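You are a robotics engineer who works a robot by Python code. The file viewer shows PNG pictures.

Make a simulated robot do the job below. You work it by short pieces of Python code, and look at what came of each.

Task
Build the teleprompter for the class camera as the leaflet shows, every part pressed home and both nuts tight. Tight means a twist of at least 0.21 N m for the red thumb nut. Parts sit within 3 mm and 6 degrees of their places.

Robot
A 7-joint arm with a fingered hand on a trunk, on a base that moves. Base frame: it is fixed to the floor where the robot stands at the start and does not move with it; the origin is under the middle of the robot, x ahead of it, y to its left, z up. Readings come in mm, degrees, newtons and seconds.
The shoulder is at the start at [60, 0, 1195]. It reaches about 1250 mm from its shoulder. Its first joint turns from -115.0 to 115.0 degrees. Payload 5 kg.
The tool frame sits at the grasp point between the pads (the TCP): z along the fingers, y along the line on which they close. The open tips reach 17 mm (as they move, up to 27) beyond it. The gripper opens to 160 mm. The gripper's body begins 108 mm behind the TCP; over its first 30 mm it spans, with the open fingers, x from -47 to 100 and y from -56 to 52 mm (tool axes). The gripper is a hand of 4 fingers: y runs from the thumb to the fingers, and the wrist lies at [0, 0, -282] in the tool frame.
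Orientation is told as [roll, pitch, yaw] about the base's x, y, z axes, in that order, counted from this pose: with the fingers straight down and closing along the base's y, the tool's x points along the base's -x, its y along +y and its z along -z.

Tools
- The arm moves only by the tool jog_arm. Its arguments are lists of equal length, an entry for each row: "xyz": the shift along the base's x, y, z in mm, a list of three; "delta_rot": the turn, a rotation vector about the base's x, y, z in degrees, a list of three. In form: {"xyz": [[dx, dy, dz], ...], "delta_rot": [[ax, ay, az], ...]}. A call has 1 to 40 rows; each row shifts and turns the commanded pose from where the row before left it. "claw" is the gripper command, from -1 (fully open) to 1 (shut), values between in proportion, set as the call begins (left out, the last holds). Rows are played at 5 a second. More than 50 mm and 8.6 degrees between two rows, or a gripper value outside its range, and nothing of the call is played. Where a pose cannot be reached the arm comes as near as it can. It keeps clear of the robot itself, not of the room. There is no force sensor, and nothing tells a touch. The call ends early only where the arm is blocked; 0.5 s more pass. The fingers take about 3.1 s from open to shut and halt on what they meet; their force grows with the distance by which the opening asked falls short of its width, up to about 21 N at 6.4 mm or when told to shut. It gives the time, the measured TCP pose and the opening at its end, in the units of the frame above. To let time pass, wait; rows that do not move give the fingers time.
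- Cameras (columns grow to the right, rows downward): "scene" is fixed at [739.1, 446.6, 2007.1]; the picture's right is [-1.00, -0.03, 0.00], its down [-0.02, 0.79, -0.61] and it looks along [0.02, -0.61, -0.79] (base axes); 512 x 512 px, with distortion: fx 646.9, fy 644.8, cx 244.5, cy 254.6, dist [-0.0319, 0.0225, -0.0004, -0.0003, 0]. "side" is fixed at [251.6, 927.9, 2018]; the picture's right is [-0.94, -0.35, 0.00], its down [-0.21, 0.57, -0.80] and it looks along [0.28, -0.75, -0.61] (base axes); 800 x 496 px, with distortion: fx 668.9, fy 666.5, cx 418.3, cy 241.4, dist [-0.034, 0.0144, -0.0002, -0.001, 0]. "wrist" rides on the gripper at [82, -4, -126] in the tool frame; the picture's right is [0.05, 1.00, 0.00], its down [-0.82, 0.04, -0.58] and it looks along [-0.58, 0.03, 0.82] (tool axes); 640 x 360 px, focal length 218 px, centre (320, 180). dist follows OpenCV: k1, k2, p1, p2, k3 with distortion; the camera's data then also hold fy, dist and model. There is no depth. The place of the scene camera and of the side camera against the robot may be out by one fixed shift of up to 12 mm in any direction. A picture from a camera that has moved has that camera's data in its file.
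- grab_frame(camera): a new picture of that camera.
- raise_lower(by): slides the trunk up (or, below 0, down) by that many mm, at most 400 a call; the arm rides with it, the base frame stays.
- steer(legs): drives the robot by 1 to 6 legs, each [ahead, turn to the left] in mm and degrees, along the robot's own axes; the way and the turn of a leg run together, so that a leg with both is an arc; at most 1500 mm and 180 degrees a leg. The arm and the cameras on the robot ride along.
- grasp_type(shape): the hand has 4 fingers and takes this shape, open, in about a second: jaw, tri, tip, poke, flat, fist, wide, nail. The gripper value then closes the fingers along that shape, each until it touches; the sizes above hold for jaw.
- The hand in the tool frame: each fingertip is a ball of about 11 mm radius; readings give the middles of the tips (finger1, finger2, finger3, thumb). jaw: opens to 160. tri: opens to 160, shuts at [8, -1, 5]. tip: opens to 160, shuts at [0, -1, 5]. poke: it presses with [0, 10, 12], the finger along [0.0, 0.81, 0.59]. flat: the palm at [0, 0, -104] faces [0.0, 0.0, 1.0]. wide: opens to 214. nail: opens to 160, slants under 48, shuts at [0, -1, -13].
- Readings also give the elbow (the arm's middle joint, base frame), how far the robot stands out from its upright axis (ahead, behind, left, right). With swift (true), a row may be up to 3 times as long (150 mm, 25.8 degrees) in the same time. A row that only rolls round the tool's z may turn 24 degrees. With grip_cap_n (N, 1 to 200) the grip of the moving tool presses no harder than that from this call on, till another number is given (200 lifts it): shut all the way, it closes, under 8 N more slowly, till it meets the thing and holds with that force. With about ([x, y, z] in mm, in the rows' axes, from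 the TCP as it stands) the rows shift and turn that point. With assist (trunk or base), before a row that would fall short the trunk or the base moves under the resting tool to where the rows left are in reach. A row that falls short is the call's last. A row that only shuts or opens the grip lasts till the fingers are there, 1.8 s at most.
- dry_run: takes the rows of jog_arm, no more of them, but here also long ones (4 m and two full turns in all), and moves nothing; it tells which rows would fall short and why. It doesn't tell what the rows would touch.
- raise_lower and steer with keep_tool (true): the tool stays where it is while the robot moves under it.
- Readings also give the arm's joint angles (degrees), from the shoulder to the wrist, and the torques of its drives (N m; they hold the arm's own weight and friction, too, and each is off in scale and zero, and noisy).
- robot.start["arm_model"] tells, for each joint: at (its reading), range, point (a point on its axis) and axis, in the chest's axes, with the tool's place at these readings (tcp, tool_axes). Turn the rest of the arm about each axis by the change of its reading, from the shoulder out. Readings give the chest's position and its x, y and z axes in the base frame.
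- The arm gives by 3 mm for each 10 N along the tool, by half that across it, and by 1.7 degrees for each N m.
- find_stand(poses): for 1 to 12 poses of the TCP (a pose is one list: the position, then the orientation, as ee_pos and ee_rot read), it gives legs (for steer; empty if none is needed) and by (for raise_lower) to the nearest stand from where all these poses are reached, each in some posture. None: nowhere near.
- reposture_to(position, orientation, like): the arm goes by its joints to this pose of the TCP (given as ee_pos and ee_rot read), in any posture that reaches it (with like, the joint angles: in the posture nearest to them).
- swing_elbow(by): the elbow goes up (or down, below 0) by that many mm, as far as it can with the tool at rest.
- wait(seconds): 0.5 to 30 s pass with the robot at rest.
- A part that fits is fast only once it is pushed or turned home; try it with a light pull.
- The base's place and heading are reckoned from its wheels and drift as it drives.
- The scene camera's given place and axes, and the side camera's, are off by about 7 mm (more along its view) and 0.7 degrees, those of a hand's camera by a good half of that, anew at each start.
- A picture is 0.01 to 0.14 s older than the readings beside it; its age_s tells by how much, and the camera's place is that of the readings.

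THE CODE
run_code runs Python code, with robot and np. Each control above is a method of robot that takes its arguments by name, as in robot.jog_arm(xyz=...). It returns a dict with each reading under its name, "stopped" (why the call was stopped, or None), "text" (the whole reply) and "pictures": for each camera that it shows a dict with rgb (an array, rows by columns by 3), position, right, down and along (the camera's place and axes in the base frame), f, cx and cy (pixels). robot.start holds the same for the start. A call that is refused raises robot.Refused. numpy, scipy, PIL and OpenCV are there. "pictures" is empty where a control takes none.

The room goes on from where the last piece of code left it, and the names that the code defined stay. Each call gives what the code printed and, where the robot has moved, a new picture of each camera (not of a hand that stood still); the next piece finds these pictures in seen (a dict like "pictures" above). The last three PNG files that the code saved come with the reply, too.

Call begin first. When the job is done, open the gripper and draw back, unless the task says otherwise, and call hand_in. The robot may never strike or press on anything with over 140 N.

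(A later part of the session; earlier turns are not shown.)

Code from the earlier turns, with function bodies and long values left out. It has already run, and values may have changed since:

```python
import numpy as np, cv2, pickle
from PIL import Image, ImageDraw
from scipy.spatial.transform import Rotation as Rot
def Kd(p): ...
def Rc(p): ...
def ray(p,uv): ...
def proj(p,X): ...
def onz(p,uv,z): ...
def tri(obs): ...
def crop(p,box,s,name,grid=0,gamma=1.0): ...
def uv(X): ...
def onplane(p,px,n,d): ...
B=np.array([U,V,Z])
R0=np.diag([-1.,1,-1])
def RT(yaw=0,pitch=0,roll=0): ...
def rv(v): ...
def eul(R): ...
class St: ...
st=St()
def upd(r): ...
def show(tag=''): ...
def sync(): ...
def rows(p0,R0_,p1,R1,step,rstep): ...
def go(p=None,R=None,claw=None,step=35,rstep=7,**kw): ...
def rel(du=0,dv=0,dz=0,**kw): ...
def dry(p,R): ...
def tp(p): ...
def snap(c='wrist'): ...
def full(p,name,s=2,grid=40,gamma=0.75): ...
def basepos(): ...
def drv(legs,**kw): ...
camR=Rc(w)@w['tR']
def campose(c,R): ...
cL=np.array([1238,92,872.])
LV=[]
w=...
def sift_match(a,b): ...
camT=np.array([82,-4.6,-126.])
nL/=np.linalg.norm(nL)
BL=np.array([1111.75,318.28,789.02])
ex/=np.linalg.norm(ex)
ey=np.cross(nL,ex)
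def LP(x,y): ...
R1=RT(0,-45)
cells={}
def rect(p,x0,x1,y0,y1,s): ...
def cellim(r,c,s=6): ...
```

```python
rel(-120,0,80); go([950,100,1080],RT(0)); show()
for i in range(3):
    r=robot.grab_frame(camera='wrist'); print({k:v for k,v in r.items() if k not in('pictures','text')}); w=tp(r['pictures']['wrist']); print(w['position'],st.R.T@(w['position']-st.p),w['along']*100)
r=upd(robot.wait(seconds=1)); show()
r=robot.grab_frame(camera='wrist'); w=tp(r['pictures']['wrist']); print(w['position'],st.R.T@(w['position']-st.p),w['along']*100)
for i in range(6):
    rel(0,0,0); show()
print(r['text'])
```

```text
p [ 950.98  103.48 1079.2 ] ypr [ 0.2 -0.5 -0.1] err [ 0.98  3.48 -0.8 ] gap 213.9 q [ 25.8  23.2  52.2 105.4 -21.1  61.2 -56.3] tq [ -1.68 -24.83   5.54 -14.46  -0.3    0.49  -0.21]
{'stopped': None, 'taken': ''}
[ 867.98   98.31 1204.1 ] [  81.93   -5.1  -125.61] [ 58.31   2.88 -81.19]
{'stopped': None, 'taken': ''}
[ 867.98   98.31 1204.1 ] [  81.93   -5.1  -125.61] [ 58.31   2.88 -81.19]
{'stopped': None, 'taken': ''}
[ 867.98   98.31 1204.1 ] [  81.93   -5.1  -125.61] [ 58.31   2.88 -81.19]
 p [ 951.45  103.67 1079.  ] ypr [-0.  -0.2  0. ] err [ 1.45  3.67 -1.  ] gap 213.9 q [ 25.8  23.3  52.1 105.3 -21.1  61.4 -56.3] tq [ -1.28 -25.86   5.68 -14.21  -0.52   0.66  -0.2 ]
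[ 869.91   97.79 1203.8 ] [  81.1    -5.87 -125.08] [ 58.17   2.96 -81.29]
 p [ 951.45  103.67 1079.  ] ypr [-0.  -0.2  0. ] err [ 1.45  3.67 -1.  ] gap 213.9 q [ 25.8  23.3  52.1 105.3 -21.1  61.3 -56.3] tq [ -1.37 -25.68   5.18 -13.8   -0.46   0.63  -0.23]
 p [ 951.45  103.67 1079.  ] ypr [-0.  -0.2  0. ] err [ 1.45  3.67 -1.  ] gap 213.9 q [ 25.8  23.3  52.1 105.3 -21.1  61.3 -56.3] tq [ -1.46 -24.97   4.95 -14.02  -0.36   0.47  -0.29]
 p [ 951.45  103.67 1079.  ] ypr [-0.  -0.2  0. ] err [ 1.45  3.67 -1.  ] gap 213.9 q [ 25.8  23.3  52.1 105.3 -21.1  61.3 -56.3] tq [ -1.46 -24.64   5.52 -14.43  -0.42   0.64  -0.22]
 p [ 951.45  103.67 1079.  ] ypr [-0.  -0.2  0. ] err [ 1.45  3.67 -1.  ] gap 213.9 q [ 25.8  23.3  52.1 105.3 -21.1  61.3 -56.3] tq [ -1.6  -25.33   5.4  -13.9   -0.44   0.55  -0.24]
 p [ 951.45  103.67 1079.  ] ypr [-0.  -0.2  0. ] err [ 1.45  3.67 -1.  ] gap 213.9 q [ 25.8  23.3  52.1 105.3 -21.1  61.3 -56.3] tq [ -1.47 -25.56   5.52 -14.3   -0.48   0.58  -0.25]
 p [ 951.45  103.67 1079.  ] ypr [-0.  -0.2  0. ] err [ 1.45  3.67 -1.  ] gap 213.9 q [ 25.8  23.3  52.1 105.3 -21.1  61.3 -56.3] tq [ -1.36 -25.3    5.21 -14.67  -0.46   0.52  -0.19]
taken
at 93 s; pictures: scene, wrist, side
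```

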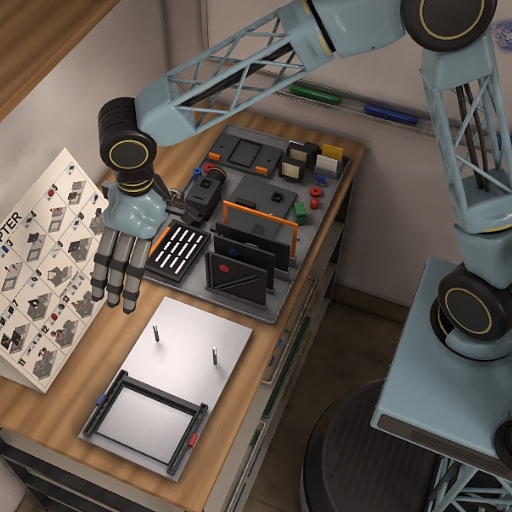

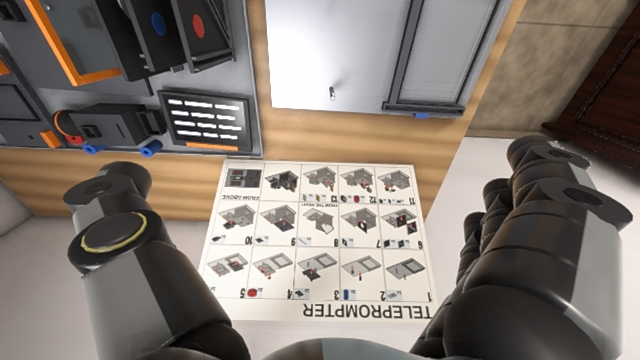

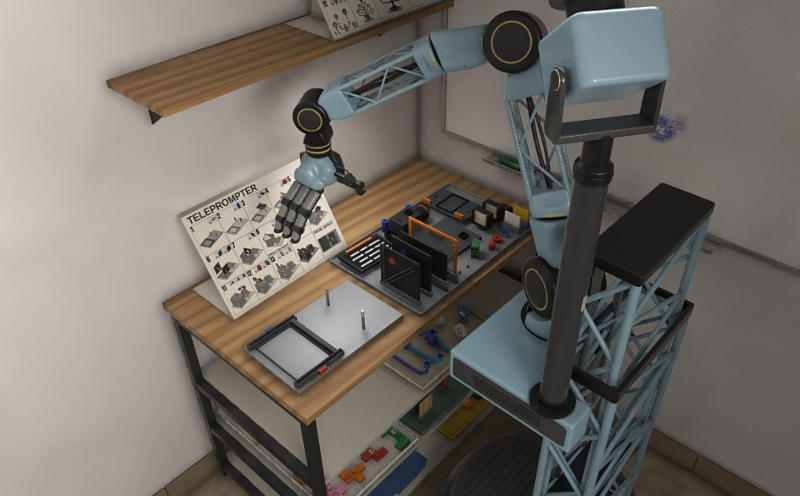

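```python
lib2=r'''
def snap(c='wrist',settle=True):
    if settle and c=='wrist': upd(robot.wait(seconds=0.5))
    r=robot.grab_frame(camera=c); q=tp(r['pictures'][c]); q['cam']=c; q['tp']=st.p.copy(); q['tR']=st.R.copy(); q['cp']=st.cp.copy(); q['cR']=st.cR.copy(); q['tips']=st.tips.copy(); q['q']=st.q.copy(); q['id']=len(st.pics); st.pics.append(q); return q
def sheet(ps,name,n=2,s=1.25,gamma=.75,rot=False):
    ims=[]
    for p in ps:
        im=full(p,None,s,0,gamma)
        if rot: im=im.rotate(180)
        ImageDraw.Draw(im).text((5,5),str(p['id']),fill=(255,255,0)); ims.append(np.array(im))
    while len(ims)%n: ims.append(np.zeros_like(ims[0]))
    Image.fromarray(np.vstack([np.hstack(ims[i:i+n]) for i in range(0,len(ims),n)])).save(name)
'''
open('lib2.py','w').write(lib2); exec(lib2)
SV=[]
for p,R in [([950,250,1020],RT(0,10)),([880,100,1020],RT(0,10)),([880,-60,1040],RT(0,10)),([880,-200,1040],RT(0,10)),([880,-350,1040],RT(0,10)),([1000,-350,1040],RT(0,20)),([1000,-200,1040],RT(0,20)),([1000,-50,1040],RT(0,20))]:
    go(p,R); SV.append(snap()); show()
sheet(SV[:4],'a.png');sheet(SV[4:],'b.png')
```

```text
p [ 950.56  251.07 1019.1 ] ypr [-0.3 10.2  0.1] err [ 0.56  1.07 -0.9 ] gap 213.9 q [  6.8  38.1  48.8  93.2 -23.1  69.9 -43.3] tq [ -1.06 -34.6    8.19 -13.14  -0.17   0.83  -0.25]
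 p [ 882.52  101.81 1017.8 ] ypr [-0.2 10.1  0.1] err [ 2.52  1.81 -2.2 ] gap 213.9 q [ 26.3  26.3  52.7 111.8 -18.6  62.5 -55.2] tq [ -1.28 -24.99   5.3  -12.96  -0.27   1.03  -0.17]
 p [ 881.28  -58.75 1040.1 ] ypr [-0.1  9.9 -0. ] err [1.28 1.25 0.1 ] gap 213.9 q [ 43.7  21.2  52.2 113.9 -17.2  64.  -73.5] tq [ -1.72 -22.42   4.79 -13.13  -0.33   1.03  -0.24]
 p [ 882.69 -197.85 1039.2 ] ypr [-0.1 10.  -0. ] err [ 2.69  2.15 -0.8 ] gap 213.9 q [ 54.4  22.9  49.3 110.9 -20.2  65.5 -86.1] tq [ -1.93 -24.8    4.78 -12.68  -0.37   0.96  -0.21]
 p [ 882.88 -348.33 1038.1 ] ypr [-0. 10.  0.] err [ 2.88  1.67 -1.9 ] gap 213.9 q [ 61.7  28.3  44.9 102.5 -24.7  68.5 -97.8] tq [ -2.1  -29.5    5.36 -12.72  -0.48   0.93  -0.19]
 p [ 999.9  -348.08 1040.  ] ypr [-0.1 20.   0.1] err [-0.1   1.92  0.  ] gap 213.9 q [ 45.1  44.3  40.   76.4 -29.8  89.4 -93.4] tq [ -0.97 -40.5    6.93 -13.11  -0.46   1.39  -0.25]
 p [ 999.63 -195.25 1040.7 ] ypr [-0.2 20.   0.1] err [-0.37  4.75  0.7 ] gap 213.9 q [ 38.6  40.2  43.5  85.3 -25.8  85.9 -81.2] tq [ -1.13 -36.68   7.34 -13.23  -0.2    1.43  -0.26]
 p [ 999.42  -50.05 1039.7 ] ypr [-0.2 19.9  0.1] err [-0.58 -0.05 -0.3 ] gap 213.9 q [ 29.1  39.4  45.5  88.  -22.4  84.  -69.8] tq [ -1.58 -35.51   7.54 -12.84  -0.12   1.26  -0.28]
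at 108 s; pictures: scene, wrist, side, a.png, b.png
```

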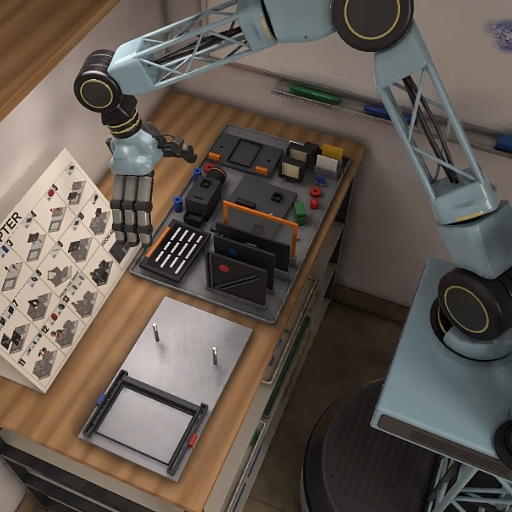

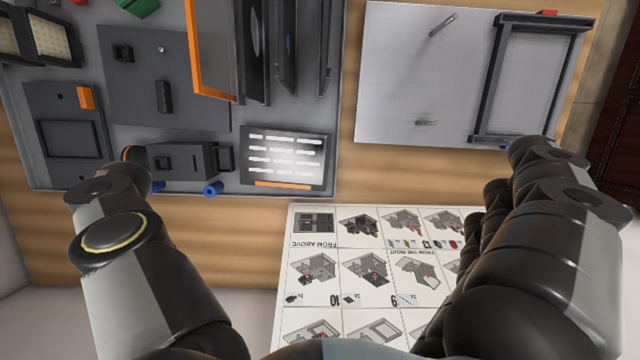

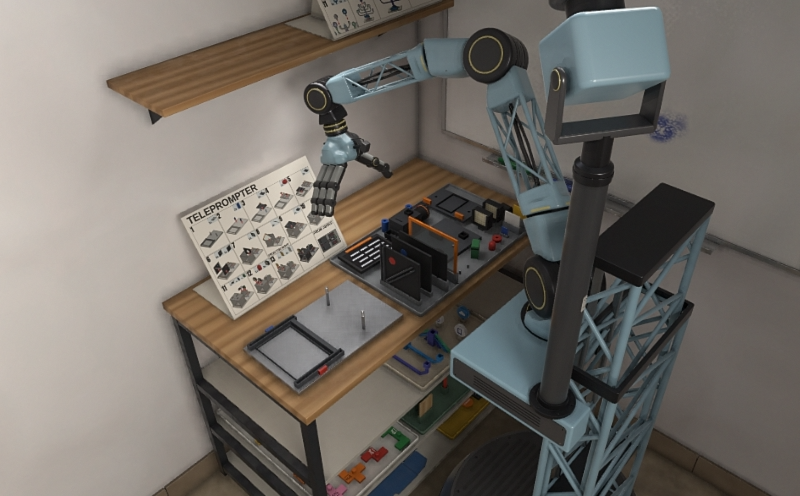

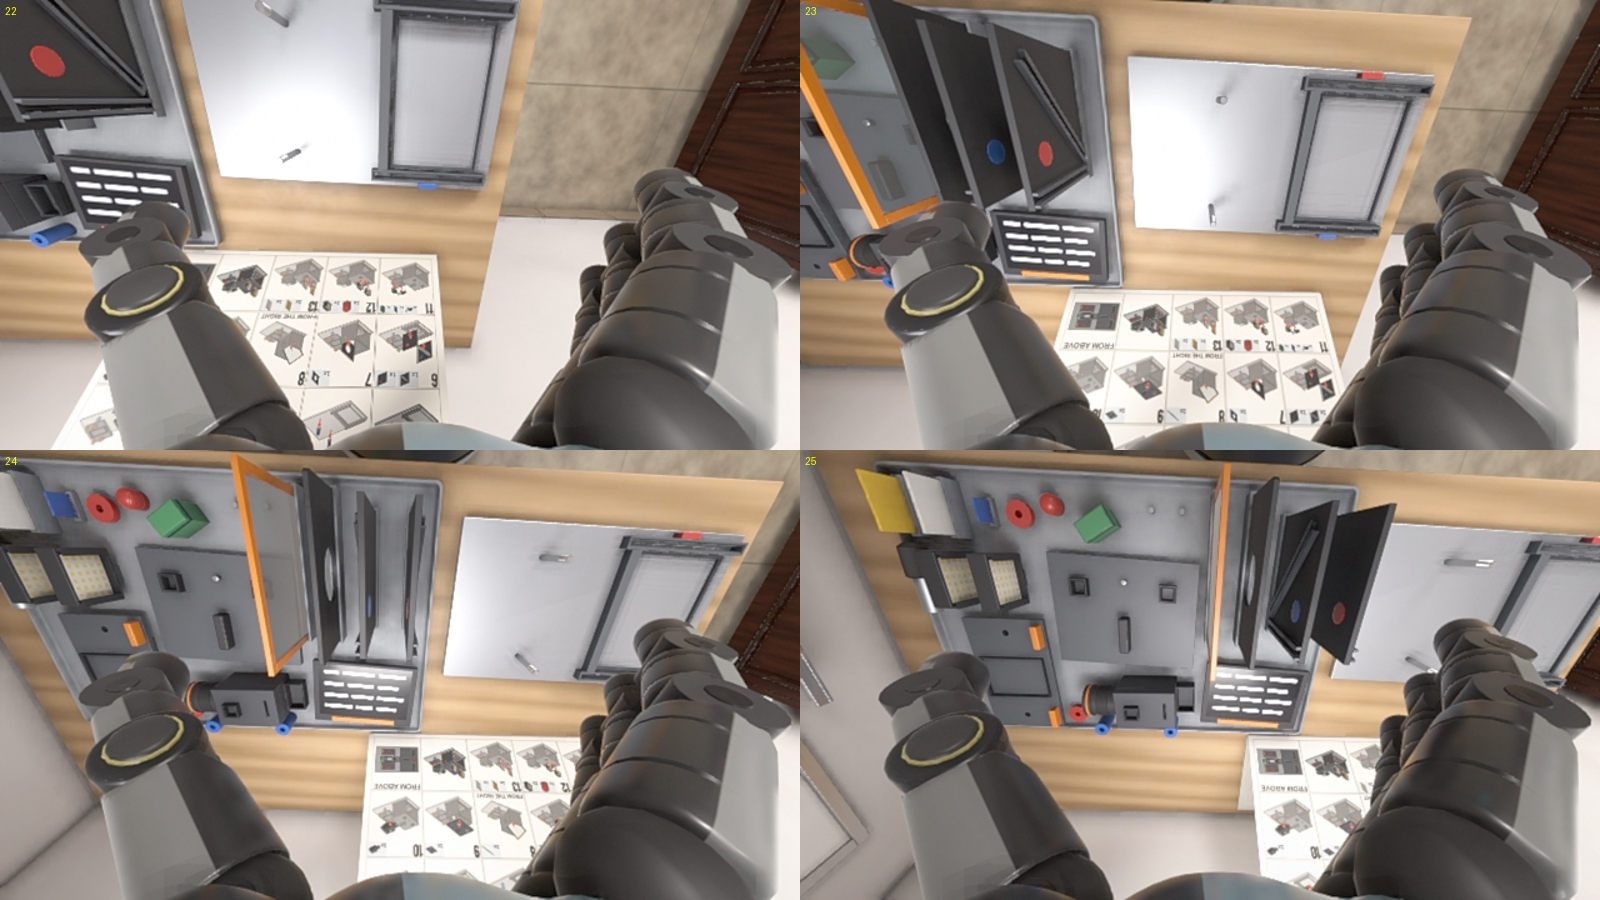

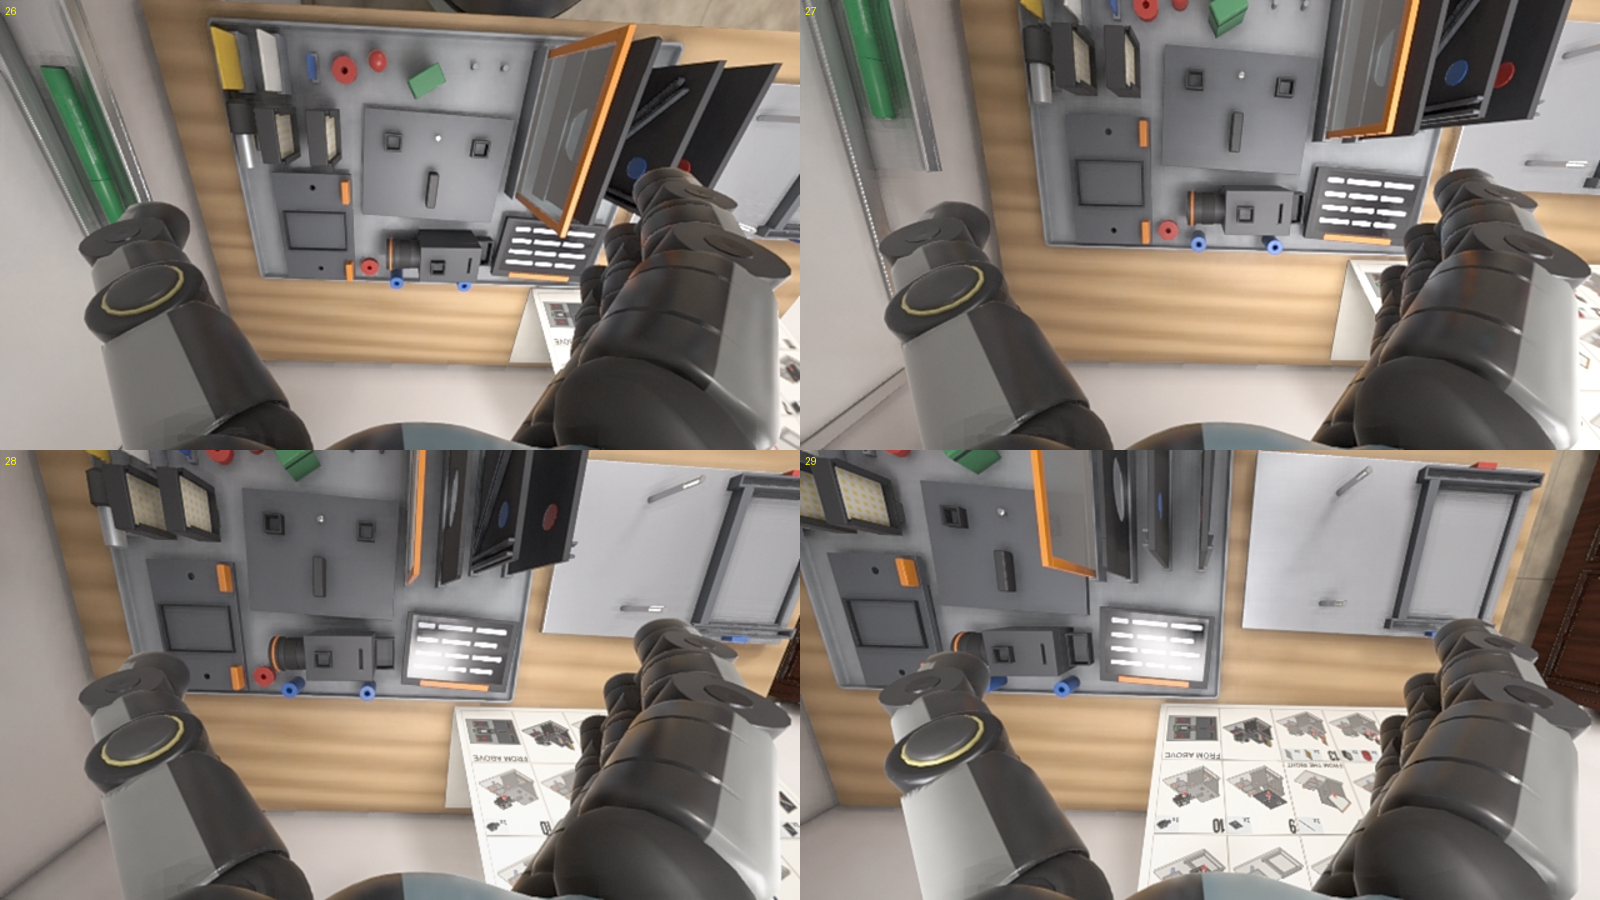

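```python
st.cp=st.cp+np.array([1.3,2.0,-0.3])
CV=[]
Lc=LP(210,150)
def lookpose(yaw,pitch,roll,cam):
    R=RT(yaw,pitch,roll); return campose(cam,R),R
for a in [(0,-25,0,(930,110,1060)),(-45,-25,0,(950,250,1080)),(-80,-10,0,(1000,300,1120)),(-60,-10,-25,(950,200,1130)),(0,-25,-30,(930,200,1100)),(0,-55,0,(900,110,1000)),(0,-25,30,(930,30,1130)),(45,-25,0,(950,-20,1120)),(80,-10,0,(1000,-80,1160)),(60,-10,25,(950,0,1170)),(0,20,0,(1000,110,1150)),(0,-5,0,(980,110,1090))]:
    p,R=lookpose(*a); t=dry(p,R)
    if not t.startswith('every'): print(a,t); continue
    go(p,R); CV.append(snap()); show()
sheet(CV,'a.png',3,0.8)
```

```text
p [1056.23  114.73  980.  ] ypr [ -0.2 -25.    0.1] err [-1.33  0.13 -0.46] gap 213.9 q [ 11.7  27.1  35.6 113.  -51.9  29.  -29.9] tq [ -1.67 -30.46   4.36 -13.01  -0.88  -0.05  -0.19]
 p [1042.41  164.15  999.7 ] ypr [-45.1 -25.    0.4] err [-1.04  1.1  -0.76] gap 213.9 q [ -9.5  29.8  24.  101.7 -46.6  53.2  14. ] tq [ -1.46 -34.06   2.73 -13.7   -1.17   0.69  -0.29]
 p [1020.42  198.83 1010.2 ] ypr [-80.2 -10.1  -0.1] err [-1.93 -0.89  0.05] gap 213.9 q [ -8.   33.   24.9  92.  -25.5  63.5  32. ] tq [ -0.74 -36.12   3.49 -13.82  -0.82   0.61  -0.27]
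 p [ 957.21   89.93 1029.9 ] ypr [-60.3 -10.  -25. ] err [-0.74  1.87  0.04] gap 213.9 q [ -0.8  34.1  27.6  92.1 -25.4  84.1   8.3] tq [ -2.29 -35.15   3.99 -13.75  -0.78   1.64  -0.2 ]
 p [1050.5   140.13 1033.5 ] ypr [ -0.3 -25.2 -29.9] err [-0.9  -0.86 -0.17] gap 213.9 q [ -8.3  31.8  29.9 100.5 -60.8  66.9 -15.5] tq [ -1.4  -35.16   4.05 -13.51  -1.41   1.36  -0.24]
 p [1049.31  113.98  994.2 ] ypr [  0.  -55.1  -0. ] err [-0.94 -0.62 -0.7 ] gap 213.9 q [   7.7   24.8   32.9  131.2 -135.9   38.3   54.3] tq [ -1.85 -26.91   3.49 -10.91  -1.02   2.14  -0.14]
 p [1048.33   96.11 1067.4 ] ypr [ -0.2 -25.1  30. ] err [-1.13 -0.87 -0.44] gap 213.9 q [  24.7   20.1   31.1  113.2 -140.1  -30.2   53.7] tq [ -1.37 -26.46   3.12 -14.15   0.23   0.81  -0.2 ]
 p [1037.16   71.97 1038.9 ] ypr [ 45.1 -25.2  -0.2] err [ 0.21 -1.49 -1.56] gap 213.9 q [   5.1   18.6   11.3  111.5 -156.8  -33.    31.7] tq [ -1.26 -28.73   1.37 -14.21   0.05   1.03  -0.14]
 p [1012.84   21.37 1049.8 ] ypr [ 80.1 -10.2  -0.1] err [-0.45 -0.5  -0.35] gap 213.9 q [ -12.5   21.8  -12.3  102.2 -162.3  -56.     0.6] tq [ -1.71 -31.45  -1.39 -14.75  -0.16   0.68  -0.2 ]
 p [ 949.31  115.64 1071.6 ] ypr [59.9 -9.9 24.7] err [-1.09  0.11 -2.09] gap 213.9 q [ -18.    25.   -15.    97.8 -151.9  -76.7   19.5] tq [ -1.1  -32.22  -2.08 -14.22   0.15  -0.28  -0.27]
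 p [1033.91  114.44 1002.9 ] ypr [-0.  20.1 -0. ] err [-0.05 -0.16 -0.65] gap 213.9 q [ -38.3   46.1  -42.4   79.9 -151.1  -86.2   81.8] tq [ -1.52 -40.33  -7.99 -12.59  -0.53  -0.22  -0.36]
 p [1071.28  114.33  972.5 ] ypr [-0.2 -5.   0.1] err [-1.39 -0.27  0.87] gap 213.9 q [ -47.8   41.   -48.8   95.5 -143.8  -55.1   76.5] tq [ -1.6  -35.06  -9.53 -12.9   -0.4    0.81  -0.19]
at 134 s; pictures: scene, wrist, side, a.png
```

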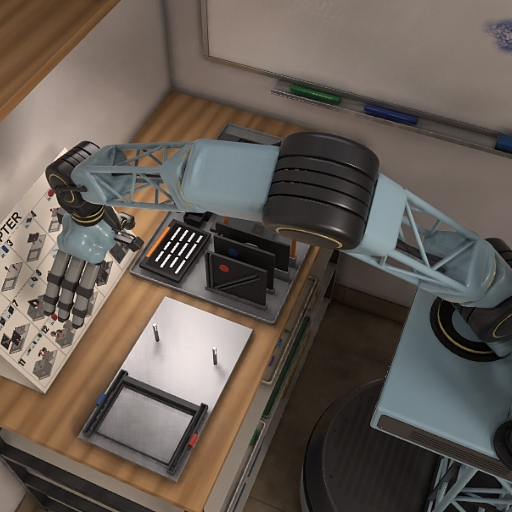

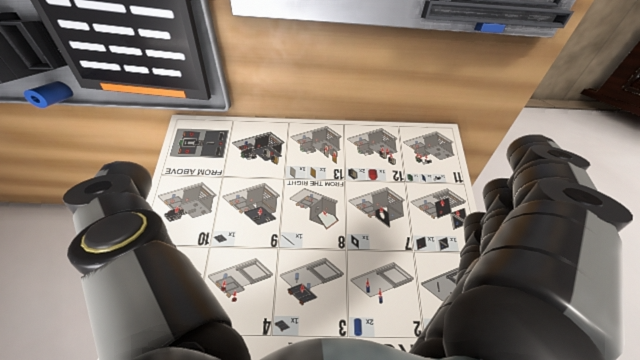

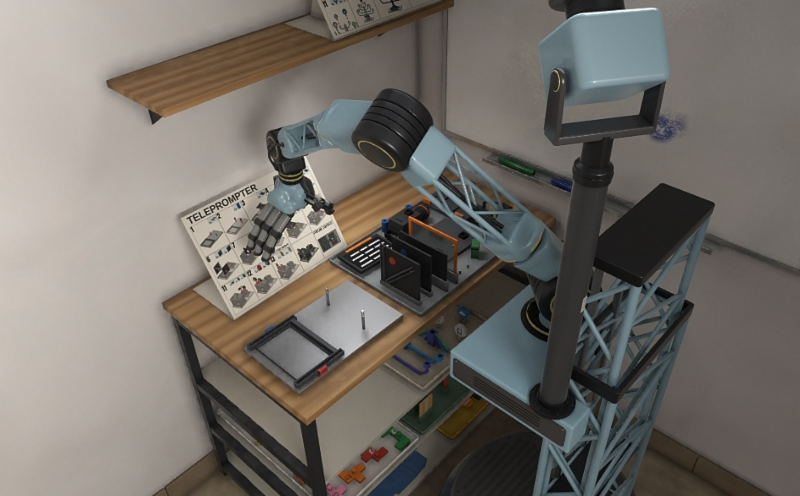

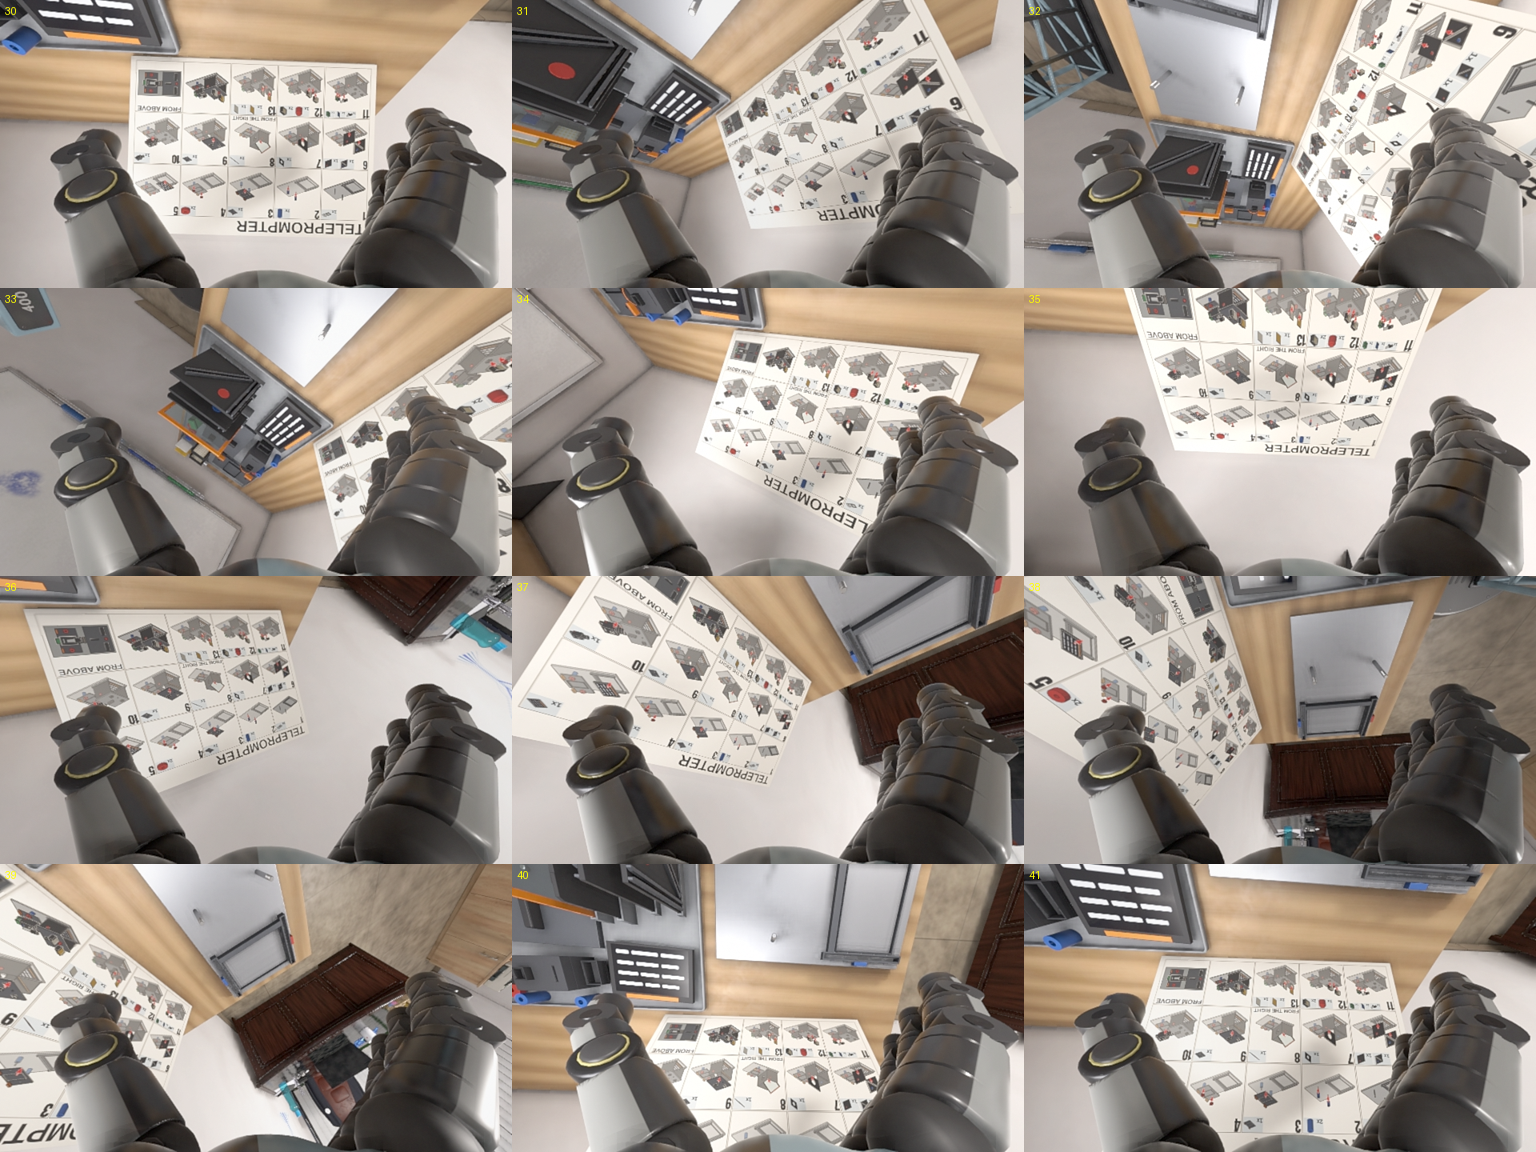

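```python
from scipy.optimize import least_squares
from scipy.sparse import lil_matrix
import time
ref=CV[0]; sc=2.0
def gray(a): return cv2.cvtColor(a,cv2.COLOR_RGB2GRAY).astype(np.float32)
def nrm(g): 
    return (g-cv2.GaussianBlur(g,(0,0),8))
refim=gray(rect(ref,0,420,0,297,sc)); 
pts=cv2.goodFeaturesToTrack(cv2.GaussianBlur(refim,(0,0),1.5),160,0.03,22)[:,0].astype(int)
pts=pts[(pts[:,0]>30)&(pts[:,0]<810)&(pts[:,1]>30)&(pts[:,1]<565)]
def xyL(px): return np.c_[(px[:,0]+.5)/sc,297-(px[:,1]+.5)/sc]
allp=CV+list(cells.values())+LV+SV
obs=[]
rn=nrm(refim)
for k,p in enumerate(allp):
    im=nrm(gray(rect(p,0,420,0,297,sc))); o=[]
    imp=cv2.copyMakeBorder(im,40,40,40,40,cv2.BORDER_CONSTANT)
    for j,(x,y) in enumerate(pts):
        t=rn[y-16:y+17,x-16:x+17]; s=imp[y+40-36:y+40+37,x+40-36:x+40+37]
        m=cv2.matchTemplate(s,t,cv2.TM_CCOEFF_NORMED); _,mx,_,(a,b)=cv2.minMaxLoc(m)
        if mx<0.8 or min(a,b)<1 or max(a,b)>39: continue
        dx=0.5*(m[b,a-1]-m[b,a+1])/(m[b,a-1]-2*mx+m[b,a+1]); dy=0.5*(m[b-1,a]-m[b+1,a])/(m[b-1,a]-2*mx+m[b+1,a])
        q=xyL(np.array([[x+a-20+dx,y+b-20+dy]]))[0]; px=proj(p,LP(*q))[0]
        if 5<px[0]<635 and 5<px[1]<355: o.append((j,px))
    if len(o)>=12:
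        H,inl=cv2.findHomography(xyL(pts[[j for j,_ in o]]),np.array([q for _,q in o]),cv2.RANSAC,0.6)
        o=[x for x,i in zip(o,inl.ravel()) if i]
    print(p['id'],len(o),end='; ')
    if len(o)>=12: obs.append((p,o))
```

```text
30 131; 31 112; 32 96; 33 21; 34 109; 35 126; 36 123; 37 125; 38 101; 39 63; 40 86; 41 109; 7 87; 8 100; 9 97; 10 79; 11 52; 12 39; 13 60; 14 73; 15 75; 16 64; 17 26; 18 40; 19 37; 20 29; 21 15; 4 102; 5 126; 6 114; 22 75; 23 88; 24 63; 25 25; 26 4; 27 1; 28 20; 29 59;
at 134 s; pictures: none, as the robot has not moved
```

```python
camR0=Rot.from_matrix(np.array([Rc(p)@p['tR'] for p in CV+SV])).mean().as_matrix()
camT0=np.mean([p['tR'].T@(p['position']-p['tp']) for p in CV+SV],0); print(camT0,np.std([p['tR'].T@(p['position']-p['tp']) for p in CV+SV],0),camR0*100)
print('rot diff',np.std([Rot.from_matrix(camR0.T@Rc(p)@p['tR']).as_rotvec(degrees=True) for p in CV+SV],0))
ob=[(p,o) for p,o in obs if 'cp' in p]
I=np.concatenate([[k]*len(o) for k,(p,o) in enumerate(ob)]); J=np.concatenate([[j for j,_ in o] for p,o in ob]); PX=np.concatenate([[q for _,q in o] for p,o in ob])
nP=len(pts); nC=len(ob); Q0=xyL(pts)
def solve(src,fitf=False):
    if src=='cam': 
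        TR=np.array([Rc(p).T@camR0 for p,o in ob]); TP=np.array([p['position'] for p,o in ob])-TR@camT0
    elif src=='tcp': TR=np.array([p['tR'] for p,o in ob]); TP=np.array([p['tp'] for p,o in ob])
    else: TR=np.array([p['cR'] for p,o in ob]); TP=np.array([p['cp']+(np.array([1.3,2,-.3]) if p['id']<30 else 0) for p,o in ob])
    def f(x):
        he=x[:6]; pl=x[6:9]; ff=217.7+x[9]; k1=x[10]; C=x[11:11+6*nC].reshape(-1,6); Q=Q0+x[11+6*nC:].reshape(-1,2)
        X=BL+Q[:,:1]*ex+Q[:,1:]*ey+(pl[0]+(Q[:,:1]-210)*pl[1]/100+(Q[:,1:]-150)*pl[2]/100)*nL
        Rt=Rot.from_rotvec(np.radians(C[:,3:])).as_matrix()@TR; Pt=TP+C[:,:3]
        Y=np.einsum('nji,nj->ni',Rt[I],X[J]-Pt[I])-(camT0+he[:3])
        Y=Y@(rv(he[3:])@camR0).T; n=Y[:,:2]/Y[:,2:]
        n=n*(1+k1*0.01*(n**2).sum(1,keepdims=True))
        e=(n*ff+[320,180]-PX)/0.2
        return np.r_[e.ravel(),(C/[.7,.7,.7,.1,.1,.1]).ravel(),x[11+6*nC:]/30,x[9:11]/(10 if fitf else 1e-3)]
    n=11+6*nC+2*nP; x=np.zeros(n)
    for it in range(5):
        r=f(x); Jm=np.array([(f(x+1e-4*np.eye(n)[i])-r)/1e-4 for i in range(n)]).T
        w=np.ones(len(r)); 
        if it>1: w[:2*len(I)]=1/np.sqrt(1+(r[:2*len(I)]/2)**2)
        Hh=(Jm*w[:,None]).T@(Jm*w[:,None]); x=x-np.linalg.solve(Hh,(Jm*w[:,None]).T@(r*w))
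    r=f(x); C=x[11:11+6*nC].reshape(-1,6)
    print(src,fitf,'px',np.std(r[:2*len(I)])*.2,'he',x[:11],'\n  sd',np.sqrt(np.diag(np.linalg.inv(Hh)))[:11],'\n  pose dev',C.std(0))
    return x,C
res={}
for s_ in('cam','tcp','cmd'): res[s_]=solve(s_)
res['f']=solve('cam',True)
```

```text
[  82.07   -5.23 -125.28] [0.83 0.57 1.15] [[  5.16  99.87   0.02]
 [-81.56   4.23 -57.71]
 [-57.63   2.96  81.67]]
rot diff [0.08 0.1  0.09]
cam False px 0.07016313413442071 he [ 1.41 -0.8   1.38 -0.18 -0.06  0.06  1.08  1.15 -0.21  0.    0.  ] 
  sd [0.36 0.32 0.46 0.04 0.05 0.05 0.44 0.1  0.08 0.   0.  ] 
  pose dev [0.51 0.62 0.59 0.05 0.05 0.05]
tcp False px 0.07012499340484397 he [ 0.64 -0.06  0.35 -0.14 -0.09  0.11  0.4   1.07 -0.05  0.   -0.  ] 
  sd [0.36 0.32 0.46 0.04 0.05 0.05 0.44 0.1  0.08 0.   0.  ] 
  pose dev [0.48 0.55 0.45 0.04 0.07 0.06]
cmd False px 0.07084300021882188 he [ 1.26 -0.79 -0.56 -0.21 -0.07  0.04 -0.6   1.01 -0.29  0.   -0.  ] 
  sd [0.36 0.32 0.46 0.04 0.05 0.05 0.44 0.1  0.08 0.   0.  ] 
  pose dev [0.7  0.78 0.57 0.1  0.09 0.11]
cam True px 0.07003425134629353 he [ 1.59 -0.81  1.17 -0.18 -0.07  0.06  1.09  1.15 -0.22  0.2   0.05] 
  sd [0.4  0.32 0.49 0.04 0.05 0.05 0.44 0.1  0.08 0.17 0.05] 
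  pose dev [0.51 0.62 0.59 0.05 0.05 0.05]
at 134 s; pictures: none, as the robot has not moved
```

```python
for a,b in(('cam','tcp'),('cam','cmd'),('tcp','cmd')): print(a,b,[round(np.corrcoef(res[a][1][:,i],res[b][1][:,i])[0,1],2) for i in range(6)])
print((np.array([p['tp']-p['cp'] for p in CV])).mean(0),(np.array([p['tp']-p['cp'] for p in SV])).mean(0))
def fuse(p):
    R1=Rc(p).T@camR0; P1=p['position']-R1@camT0
    R=Rot.from_matrix(np.array([R1,p['tR']])).mean().as_matrix()
    return (P1+p['tp'])/2,R
bak=[(p['tp'],p['tR']) for p,o in ob]
for p,o in ob: p['tp'],p['tR']=fuse(p)
x,C=solve('tcp')
for (p,o),b in zip(ob,bak): p['tp'],p['tR']=b
print(C)
camT=camT0+x[:3]; camR=rv(x[3:6])@camR0
def fixp(p):
    if p.get('fixed') or p['cam']!='wrist': return p
    p['raw']=(p['position'],Rc(p)); P_,R_=fuse(p); p['P']=P_; p['R']=R_; setpose(p,P_,R_); p['fixed']=True; return p
def setpose(p,P_,R_):
    p['P']=P_;p['R']=R_; p['position']=P_+R_@camT; M=camR@R_.T; p['right'],p['down'],p['along']=M
for p in st.pics[4:]: fixp(p)
for (p,o),c in zip(ob,C): setpose(p,p['P']+c[:3],rv(c[3:])@p['R'])
_snap=snap
def snap(c='wrist',settle=True): return fixp(_snap(c,settle))
print(camT,camR)
go([900,100,1080],RT(0)); show()
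def repost(p,R,like):
    e=Rot.from_matrix(B.T@R@R0).as_euler('xyz',degrees=True)
    r=upd(robot.reposture_to(position=list(B.T@np.array(p,float)),orientation=list(e),like=list(like))); st.cp=np.array(p,float); st.cR=R; return r
print(st.r['text'])
```

```text
cam tcp [np.float64(0.4), np.float64(0.39), np.float64(0.12), np.float64(0.58), np.float64(0.18), np.float64(0.21)]
cam cmd [np.float64(0.63), np.float64(0.02), np.float64(-0.17), np.float64(0.02), np.float64(0.29), np.float64(0.08)]
tcp cmd [np.float64(0.51), np.float64(0.27), np.float64(0.22), np.float64(0.21), np.float64(0.33), np.float64(0.49)]
[-0.9  -0.2  -0.52] [ 1.11  1.82 -0.66]
tcp False px 0.06985575280937023 he [ 1.02 -0.43  0.86 -0.16 -0.08  0.09  0.74  1.11 -0.13  0.   -0.  ] 
  sd [0.36 0.32 0.46 0.04 0.05 0.05 0.44 0.1  0.08 0.   0.  ] 
  pose dev [0.41 0.49 0.39 0.04 0.05 0.05]
[[ 0.42 -0.65 -0.05 -0.08 -0.03 -0.11]
 [ 0.4  -0.55  0.38 -0.05 -0.04  0.  ]
 [-0.05  0.22 -0.46  0.02 -0.06 -0.02]
 [ 0.15 -0.    0.43 -0.01 -0.09 -0.01]
 [-0.14 -0.51 -0.18 -0.03  0.08 -0.05]
 [-0.83  0.19  0.24 -0.   -0.01 -0.05]
 [-0.71  0.99  0.47 -0.04 -0.04  0.04]
 [ 0.23  0.03  0.73  0.04  0.01  0.  ]
 [ 0.58 -0.32 -0.28  0.02  0.08  0.01]
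 [ 0.29 -0.34 -0.12  0.05 -0.05  0.05]
 [-0.27 -0.29  0.5  -0.04 -0.    0.03]
 [-0.48  0.67 -0.46 -0.02  0.04  0.02]
 [-0.55  0.92  0.27 -0.03 -0.02  0.07]
 [ 0.26 -0.22 -0.17 -0.02 -0.    0.02]
 [ 0.12 -0.47 -0.24 -0.03  0.05 -0.02]
 [ 0.51  0.15  0.12  0.05 -0.03 -0.04]
 [-0.12 -0.31 -0.74  0.01  0.06 -0.09]
 [ 0.28  0.53 -0.28  0.07  0.03  0.01]]
[  83.1    -5.66 -124.41] [[ 0.05  1.    0.  ]
 [-0.82  0.04 -0.57]
 [-0.57  0.03  0.82]]
 p [ 900.39  100.3  1081.2 ] ypr [-0.1 -0.5  0.1] err [0.39 0.3  1.2 ] gap 213.9 q [ -77.1   29.   -77.4  112.5 -148.1  -63.9   76. ] tq [ -2.48 -20.57  -8.12 -13.36  -0.38   0.65  -0.26]
time: 136.1
ee_pos: [872.4, -244.3, 1081.2]
ee_rot: [0.1, -0.5, -22.1]
finger_gap: 213.9
shape: wide
fingertips: [[30.3, 119.7, -11.3], [0.2, 119.7, -12.0], [-29.8, 119.2, -11.9], [0.4, -120.2, -16.2]]
joint angles: [-77.1, 29.0, -77.4, 112.5, -148.1, -63.9, 76.0]
joint torques: [-2.48, -20.57, -8.12, -13.36, -0.38, 0.65, -0.26]
elbow: [506.9, -6.3, 1528.6]
joints allow a turn about the tool's z of: [130.0, -260.0]
trunk travel left (down, up): [-451.0, 539.0]
robot x, y, heading: [273.5, -162.7, -22.8]
stands out: [640.0, 310.0, 350.0, 350.0]
chest position: [274.6, -164.0, 1095.1]
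chest axes: [[0.9228, -0.3852, -0.0004], [0.3852, 0.9228, 0.0001], [0.0004, -0.0003, 1.0]]
at 136 s; pictures: scene, wrist, side
```

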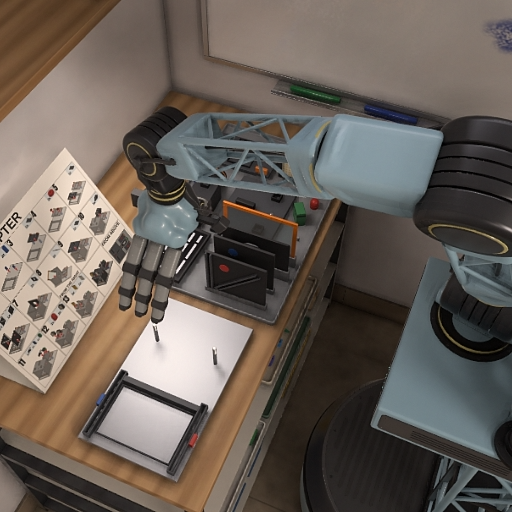

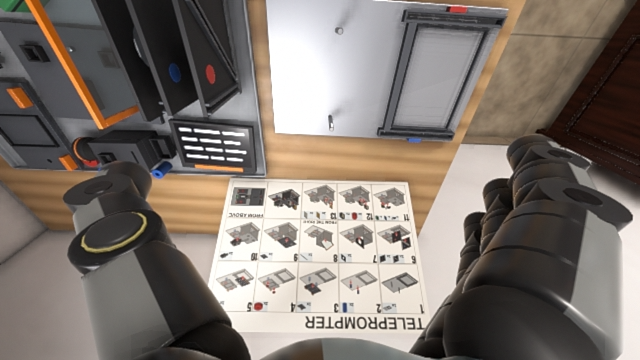

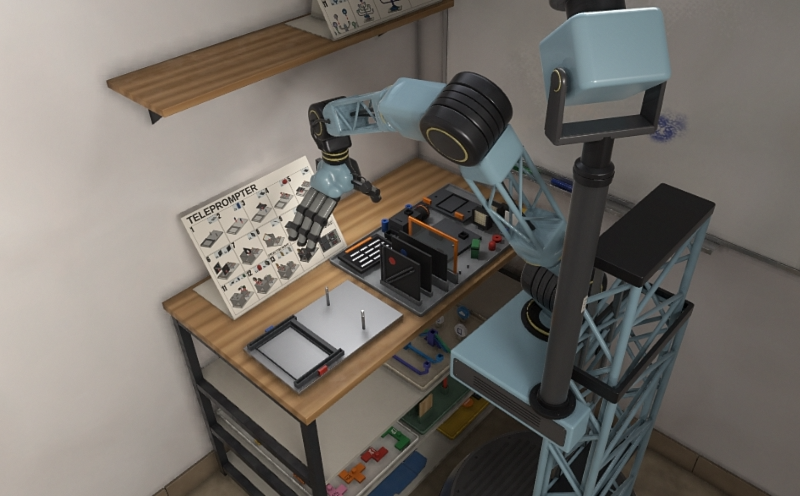

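```python
go([760,100,1080],RT(0))
try:
    r=repost([760,100,1080],RT(0),[20,10,40,125,-12,50,-45]); show()
except robot.Refused as e: print(e)
```

```text
it found no way there; nothing moved
at 140 s; pictures: scene, wrist, side
```

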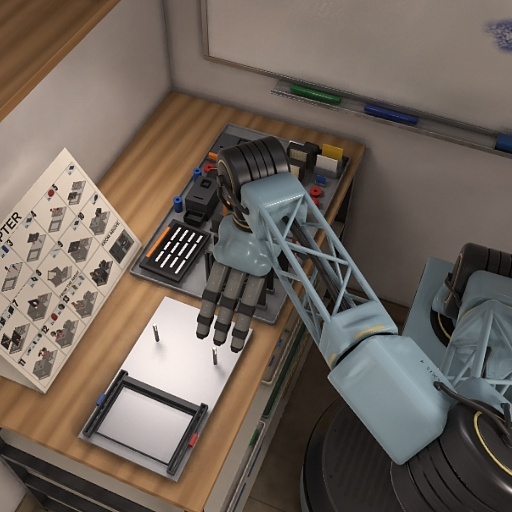

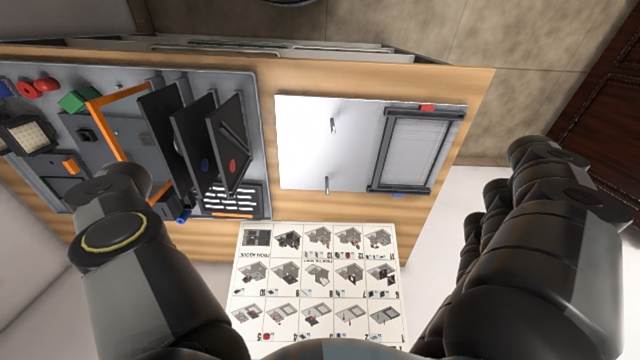

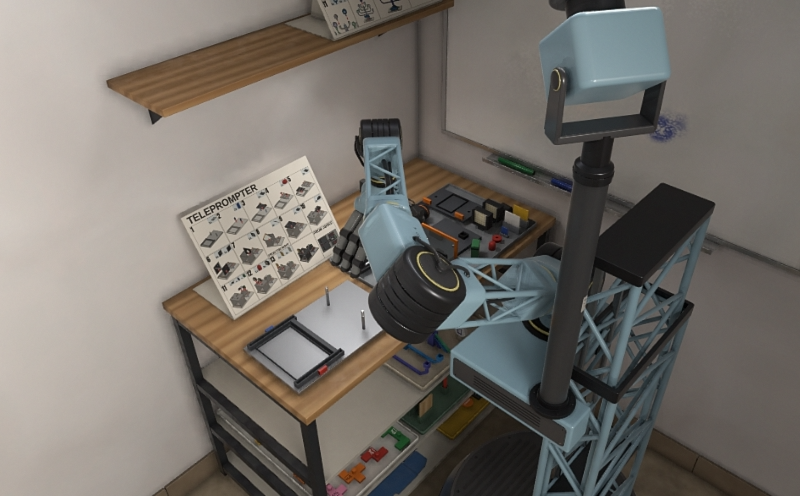

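```python
show(); print(st.r['elbow'])
AM=robot.start['arm_model']
def fk(q,full=False):
    R=np.eye(3); t=np.zeros(3); pts=[]; axs=[]
    for i in range(7):
        a=np.array(AM['axis'][i]); a=a/np.linalg.norm(a); p=np.array(AM['point'][i]); Ri=rv(a*(q[i]-AM['at'][i]))
        pts.append(R@p+t); axs.append(R@a)
        t=R@(p-Ri@p)+t; R=R@Ri
    Ca=np.array(st.r['chest axes']).T; cp_=np.array(st.r['chest position'])
    T=lambda x:B@(Ca@x+cp_)
    P_=T(R@np.array(AM['tcp'])+t); R_=B@Ca@R@np.array(AM['tool_axes']).T
    if full: return P_,R_,np.array([T(x) for x in pts]),np.array([B@Ca@a for a in axs])
    return P_,R_
P_,R_,pts_,_=fk(st.q,True); print(P_,eul(R_),pts_)
for q in ([-77,29,-77,112,-148,-64,76],[-40,20,-40,112,-100,-30,40],[-20,20,-20,115,-60,0,0],[0,20,0,115,-30,30,-20],[20,20,35,115,-20,55,-45]):
    P_,R_,pts_,_=fk(q,True); print(q,P_,eul(R_),pts_[3],pts_[5])
```

```text
p [ 759.42   97.37 1078.9 ] ypr [-0.1 -0.6 -0. ] err [-0.58 -2.63 -1.1 ] gap 213.9 q [ -93.    63.  -114.4  129.8 -125.3  -89.2   46.9] tq [ -2.13 -25.75 -13.31  -9.2   -0.48   0.43  -0.29]
[513.7, 211.0, 1338.5]
[ 760.09   98.57 1077.97] [-0.17 -0.55  0.07] [[ 376.02  -49.36  995.67]
 [ 376.07  -49.31 1095.67]
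 [ 370.67   84.03 1163.61]
 [ 397.63  388.65 1337.97]
 [ 529.26  313.02 1362.1 ]
 [ 757.39   98.25 1359.66]
 [ 758.03   98.3  1289.66]]
[-77, 29, -77, 112, -148, -64, 76] [ 904.83  105.65 1081.29] [ 0.18 -0.67  0.25] [ 476.29  184.3  1527.38] [ 901.53  104.48 1362.97]
[-40, 20, -40, 112, -100, -30, 40] [1118.76  111.88 1117.68] [-20.08 -33.9   33.63] [ 549.92   57.3  1553.28] [ 942.33   10.31 1312.38]
[-20, 20, -20, 115, -60, 0, 0] [1143.51  -46.23 1070.22] [-34.71 -42.71  20.39] [ 578.2     6.07 1550.73] [ 940.42  -24.92 1264.26]
[0, 20, 0, 115, -30, 30, -20] [1029.04 -127.35  995.61] [-47.02 -23.12   2.77] [ 587.52  -51.6  1549.86] [ 943.76  -55.84 1254.39]
[20, 20, 35, 115, -20, 55, -45] [ 910.73    7.14 1004.35] [-19.43   1.37  -6.78] [ 575.81  -97.96 1552.55] [ 928.08   36.25 1284.01]
at 140 s; pictures: none, as the robot has not moved
```

```python
way=[st.q.copy(),np.array([-75,25,-85,122,-110,-60,50]),np.array([-45,8,-45,122,-60,-15,10]),np.array([-15,3,-5,122,-25,25,-20]),np.array([20,8,40,122,-12,52,-45])]
path=[]
for a,b in zip(way[:-1],way[1:]):
    for t in (.5,1): path.append(a+(b-a)*t)
for q in path:
    P_,R_,pts_,_=fk(q,True); print(q,P_,eul(R_),pts_[3],pts_[5])
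```

```text
[ -84.     44.    -99.7   125.9  -117.65  -74.6    48.45] [ 859.08   96.12 1065.72] [-3.03 -6.67 14.14] [ 458.11  285.08 1459.6 ] [ 823.76   29.13 1337.05]
[ -75.   25.  -85.  122. -110.  -60.   50.] [ 951.12  112.12 1111.72] [-11.87 -15.65  31.55] [ 475.54  145.65 1546.33] [ 857.41  -18.74 1342.9 ]
[-60.   16.5 -65.  122.  -85.  -37.5  30. ] [1061.89   86.17 1150.93] [-28.77 -33.78  43.72] [ 491.15   67.9  1568.97] [ 868.97  -29.96 1320.18]
[-45   8 -45 122 -60 -15  10] [1097.65   19.26 1196.04] [-49.14 -39.87  48.53] [ 468.92   -1.3  1585.64] [ 859.78  -28.38 1339.21]
[-30.    5.5 -25.  122.  -42.5   5.   -5. ] [1068.78   -9.43 1163.37] [-50.93 -37.66  35.03] [ 460.88  -22.53 1588.71] [ 854.43   -1.94 1345.98]
[-15   3  -5 122 -25  25 -20] [ 994.7     1.65 1128.14] [-45.41 -28.41  18.73] [ 444.13  -35.69 1591.83] [ 841.17   28.52 1362.79]
[  2.5   5.5  17.5 122.  -18.5  38.5 -32.5] [ 928.89   34.33 1076.55] [-30.98 -17.97   3.91] [ 465.67  -41.09 1588.52] [ 844.7    62.46 1343.9 ]
[ 20   8  40 122 -12  52 -45] [ 850.93   69.62 1054.56] [-18.45  -2.97  -3.16] [ 481.69  -59.26 1585.3 ] [ 842.03   88.92 1335.46]
at 140 s; pictures: none, as the robot has not moved
```

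```python
for q in path:
    P_,R_=fk(q)
    try: repost(P_,R_,q); show()
    except robot.Refused as e: print(q,e); break
print(st.r['trunk travel left (down, up)'])
```

```text
p [ 858.2    96.62 1065.7 ] ypr [-2.9 -6.7 14.2] err [-0.89  0.5  -0.02] gap 213.9 q [ -83.8   44.3  -99.6  125.7 -117.5  -74.9   48.3] tq [ -1.25 -21.01 -11.65 -11.14   0.11   0.45  -0.24]
 p [ 950.25  111.7  1110.7 ] ypr [-11.8 -15.8  31.5] err [-0.14 -0.39 -0.5 ] gap 213.9 q [ -74.6   24.8  -84.3  122.  -110.   -59.5   49.9] tq [ -1.94 -17.32  -6.9  -13.05   0.67   0.35  -0.2 ]
 p [1060.     87.78 1151.3 ] ypr [-29.  -33.8  44. ] err [-1.28  1.68  0.37] gap 213.9 q [-58.4  15.9 -62.8 122.1 -84.7 -36.7  29.5] tq [ -2.19 -18.87  -4.92 -14.54   0.57   0.04  -0.21]
 p [1096.52   19.81 1195.  ] ypr [-49.1 -39.8  48.5] err [-0.51  0.62 -1.22] gap 213.9 q [-42.4   7.9 -42.1 122.  -59.3 -14.6   9.2] tq [ -1.65 -19.01  -2.38 -15.38  -0.11  -0.38  -0.12]
 p [1069.22  -10.31 1166.  ] ypr [-51.1 -37.6  34.9] err [ 1.49 -0.1   0.56] gap 213.9 q [-29.    5.5 -24.  121.8 -40.9   5.3  -6.6] tq [ -1.68 -20.11  -0.71 -15.87  -0.55  -0.66  -0.11]
 p [ 993.55    1.07 1129.9 ] ypr [-45.5 -28.3  18.9] err [-0.22  0.73 -0.37] gap 213.9 q [-18.3   3.   -8.6 121.9 -24.1  24.9 -20.7] tq [ -1.96 -19.93  -0.05 -15.77  -0.8   -0.65  -0.21]
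 p [ 928.03   34.02 1078.4 ] ypr [-31.1 -18.2   3.9] err [ 0.08  0.69 -0.56] gap 213.9 q [  1.9   5.4  16.9 122.  -18.8  38.4 -32.1] tq [ -2.12 -20.38   0.2  -14.85  -0.68   0.08  -0.19]
 p [ 851.18   69.41 1056.4 ] ypr [-18.4  -3.3  -3.2] err [ 0.97  1.08 -0.1 ] gap 213.9 q [ 18.6   7.8  38.6 121.9 -11.9  52.1 -45.2] tq [ -1.89 -17.33   0.39 -14.16  -0.7    0.61  -0.21]
[-451.0, 539.0]
at 156 s; pictures: scene, wrist, side
```

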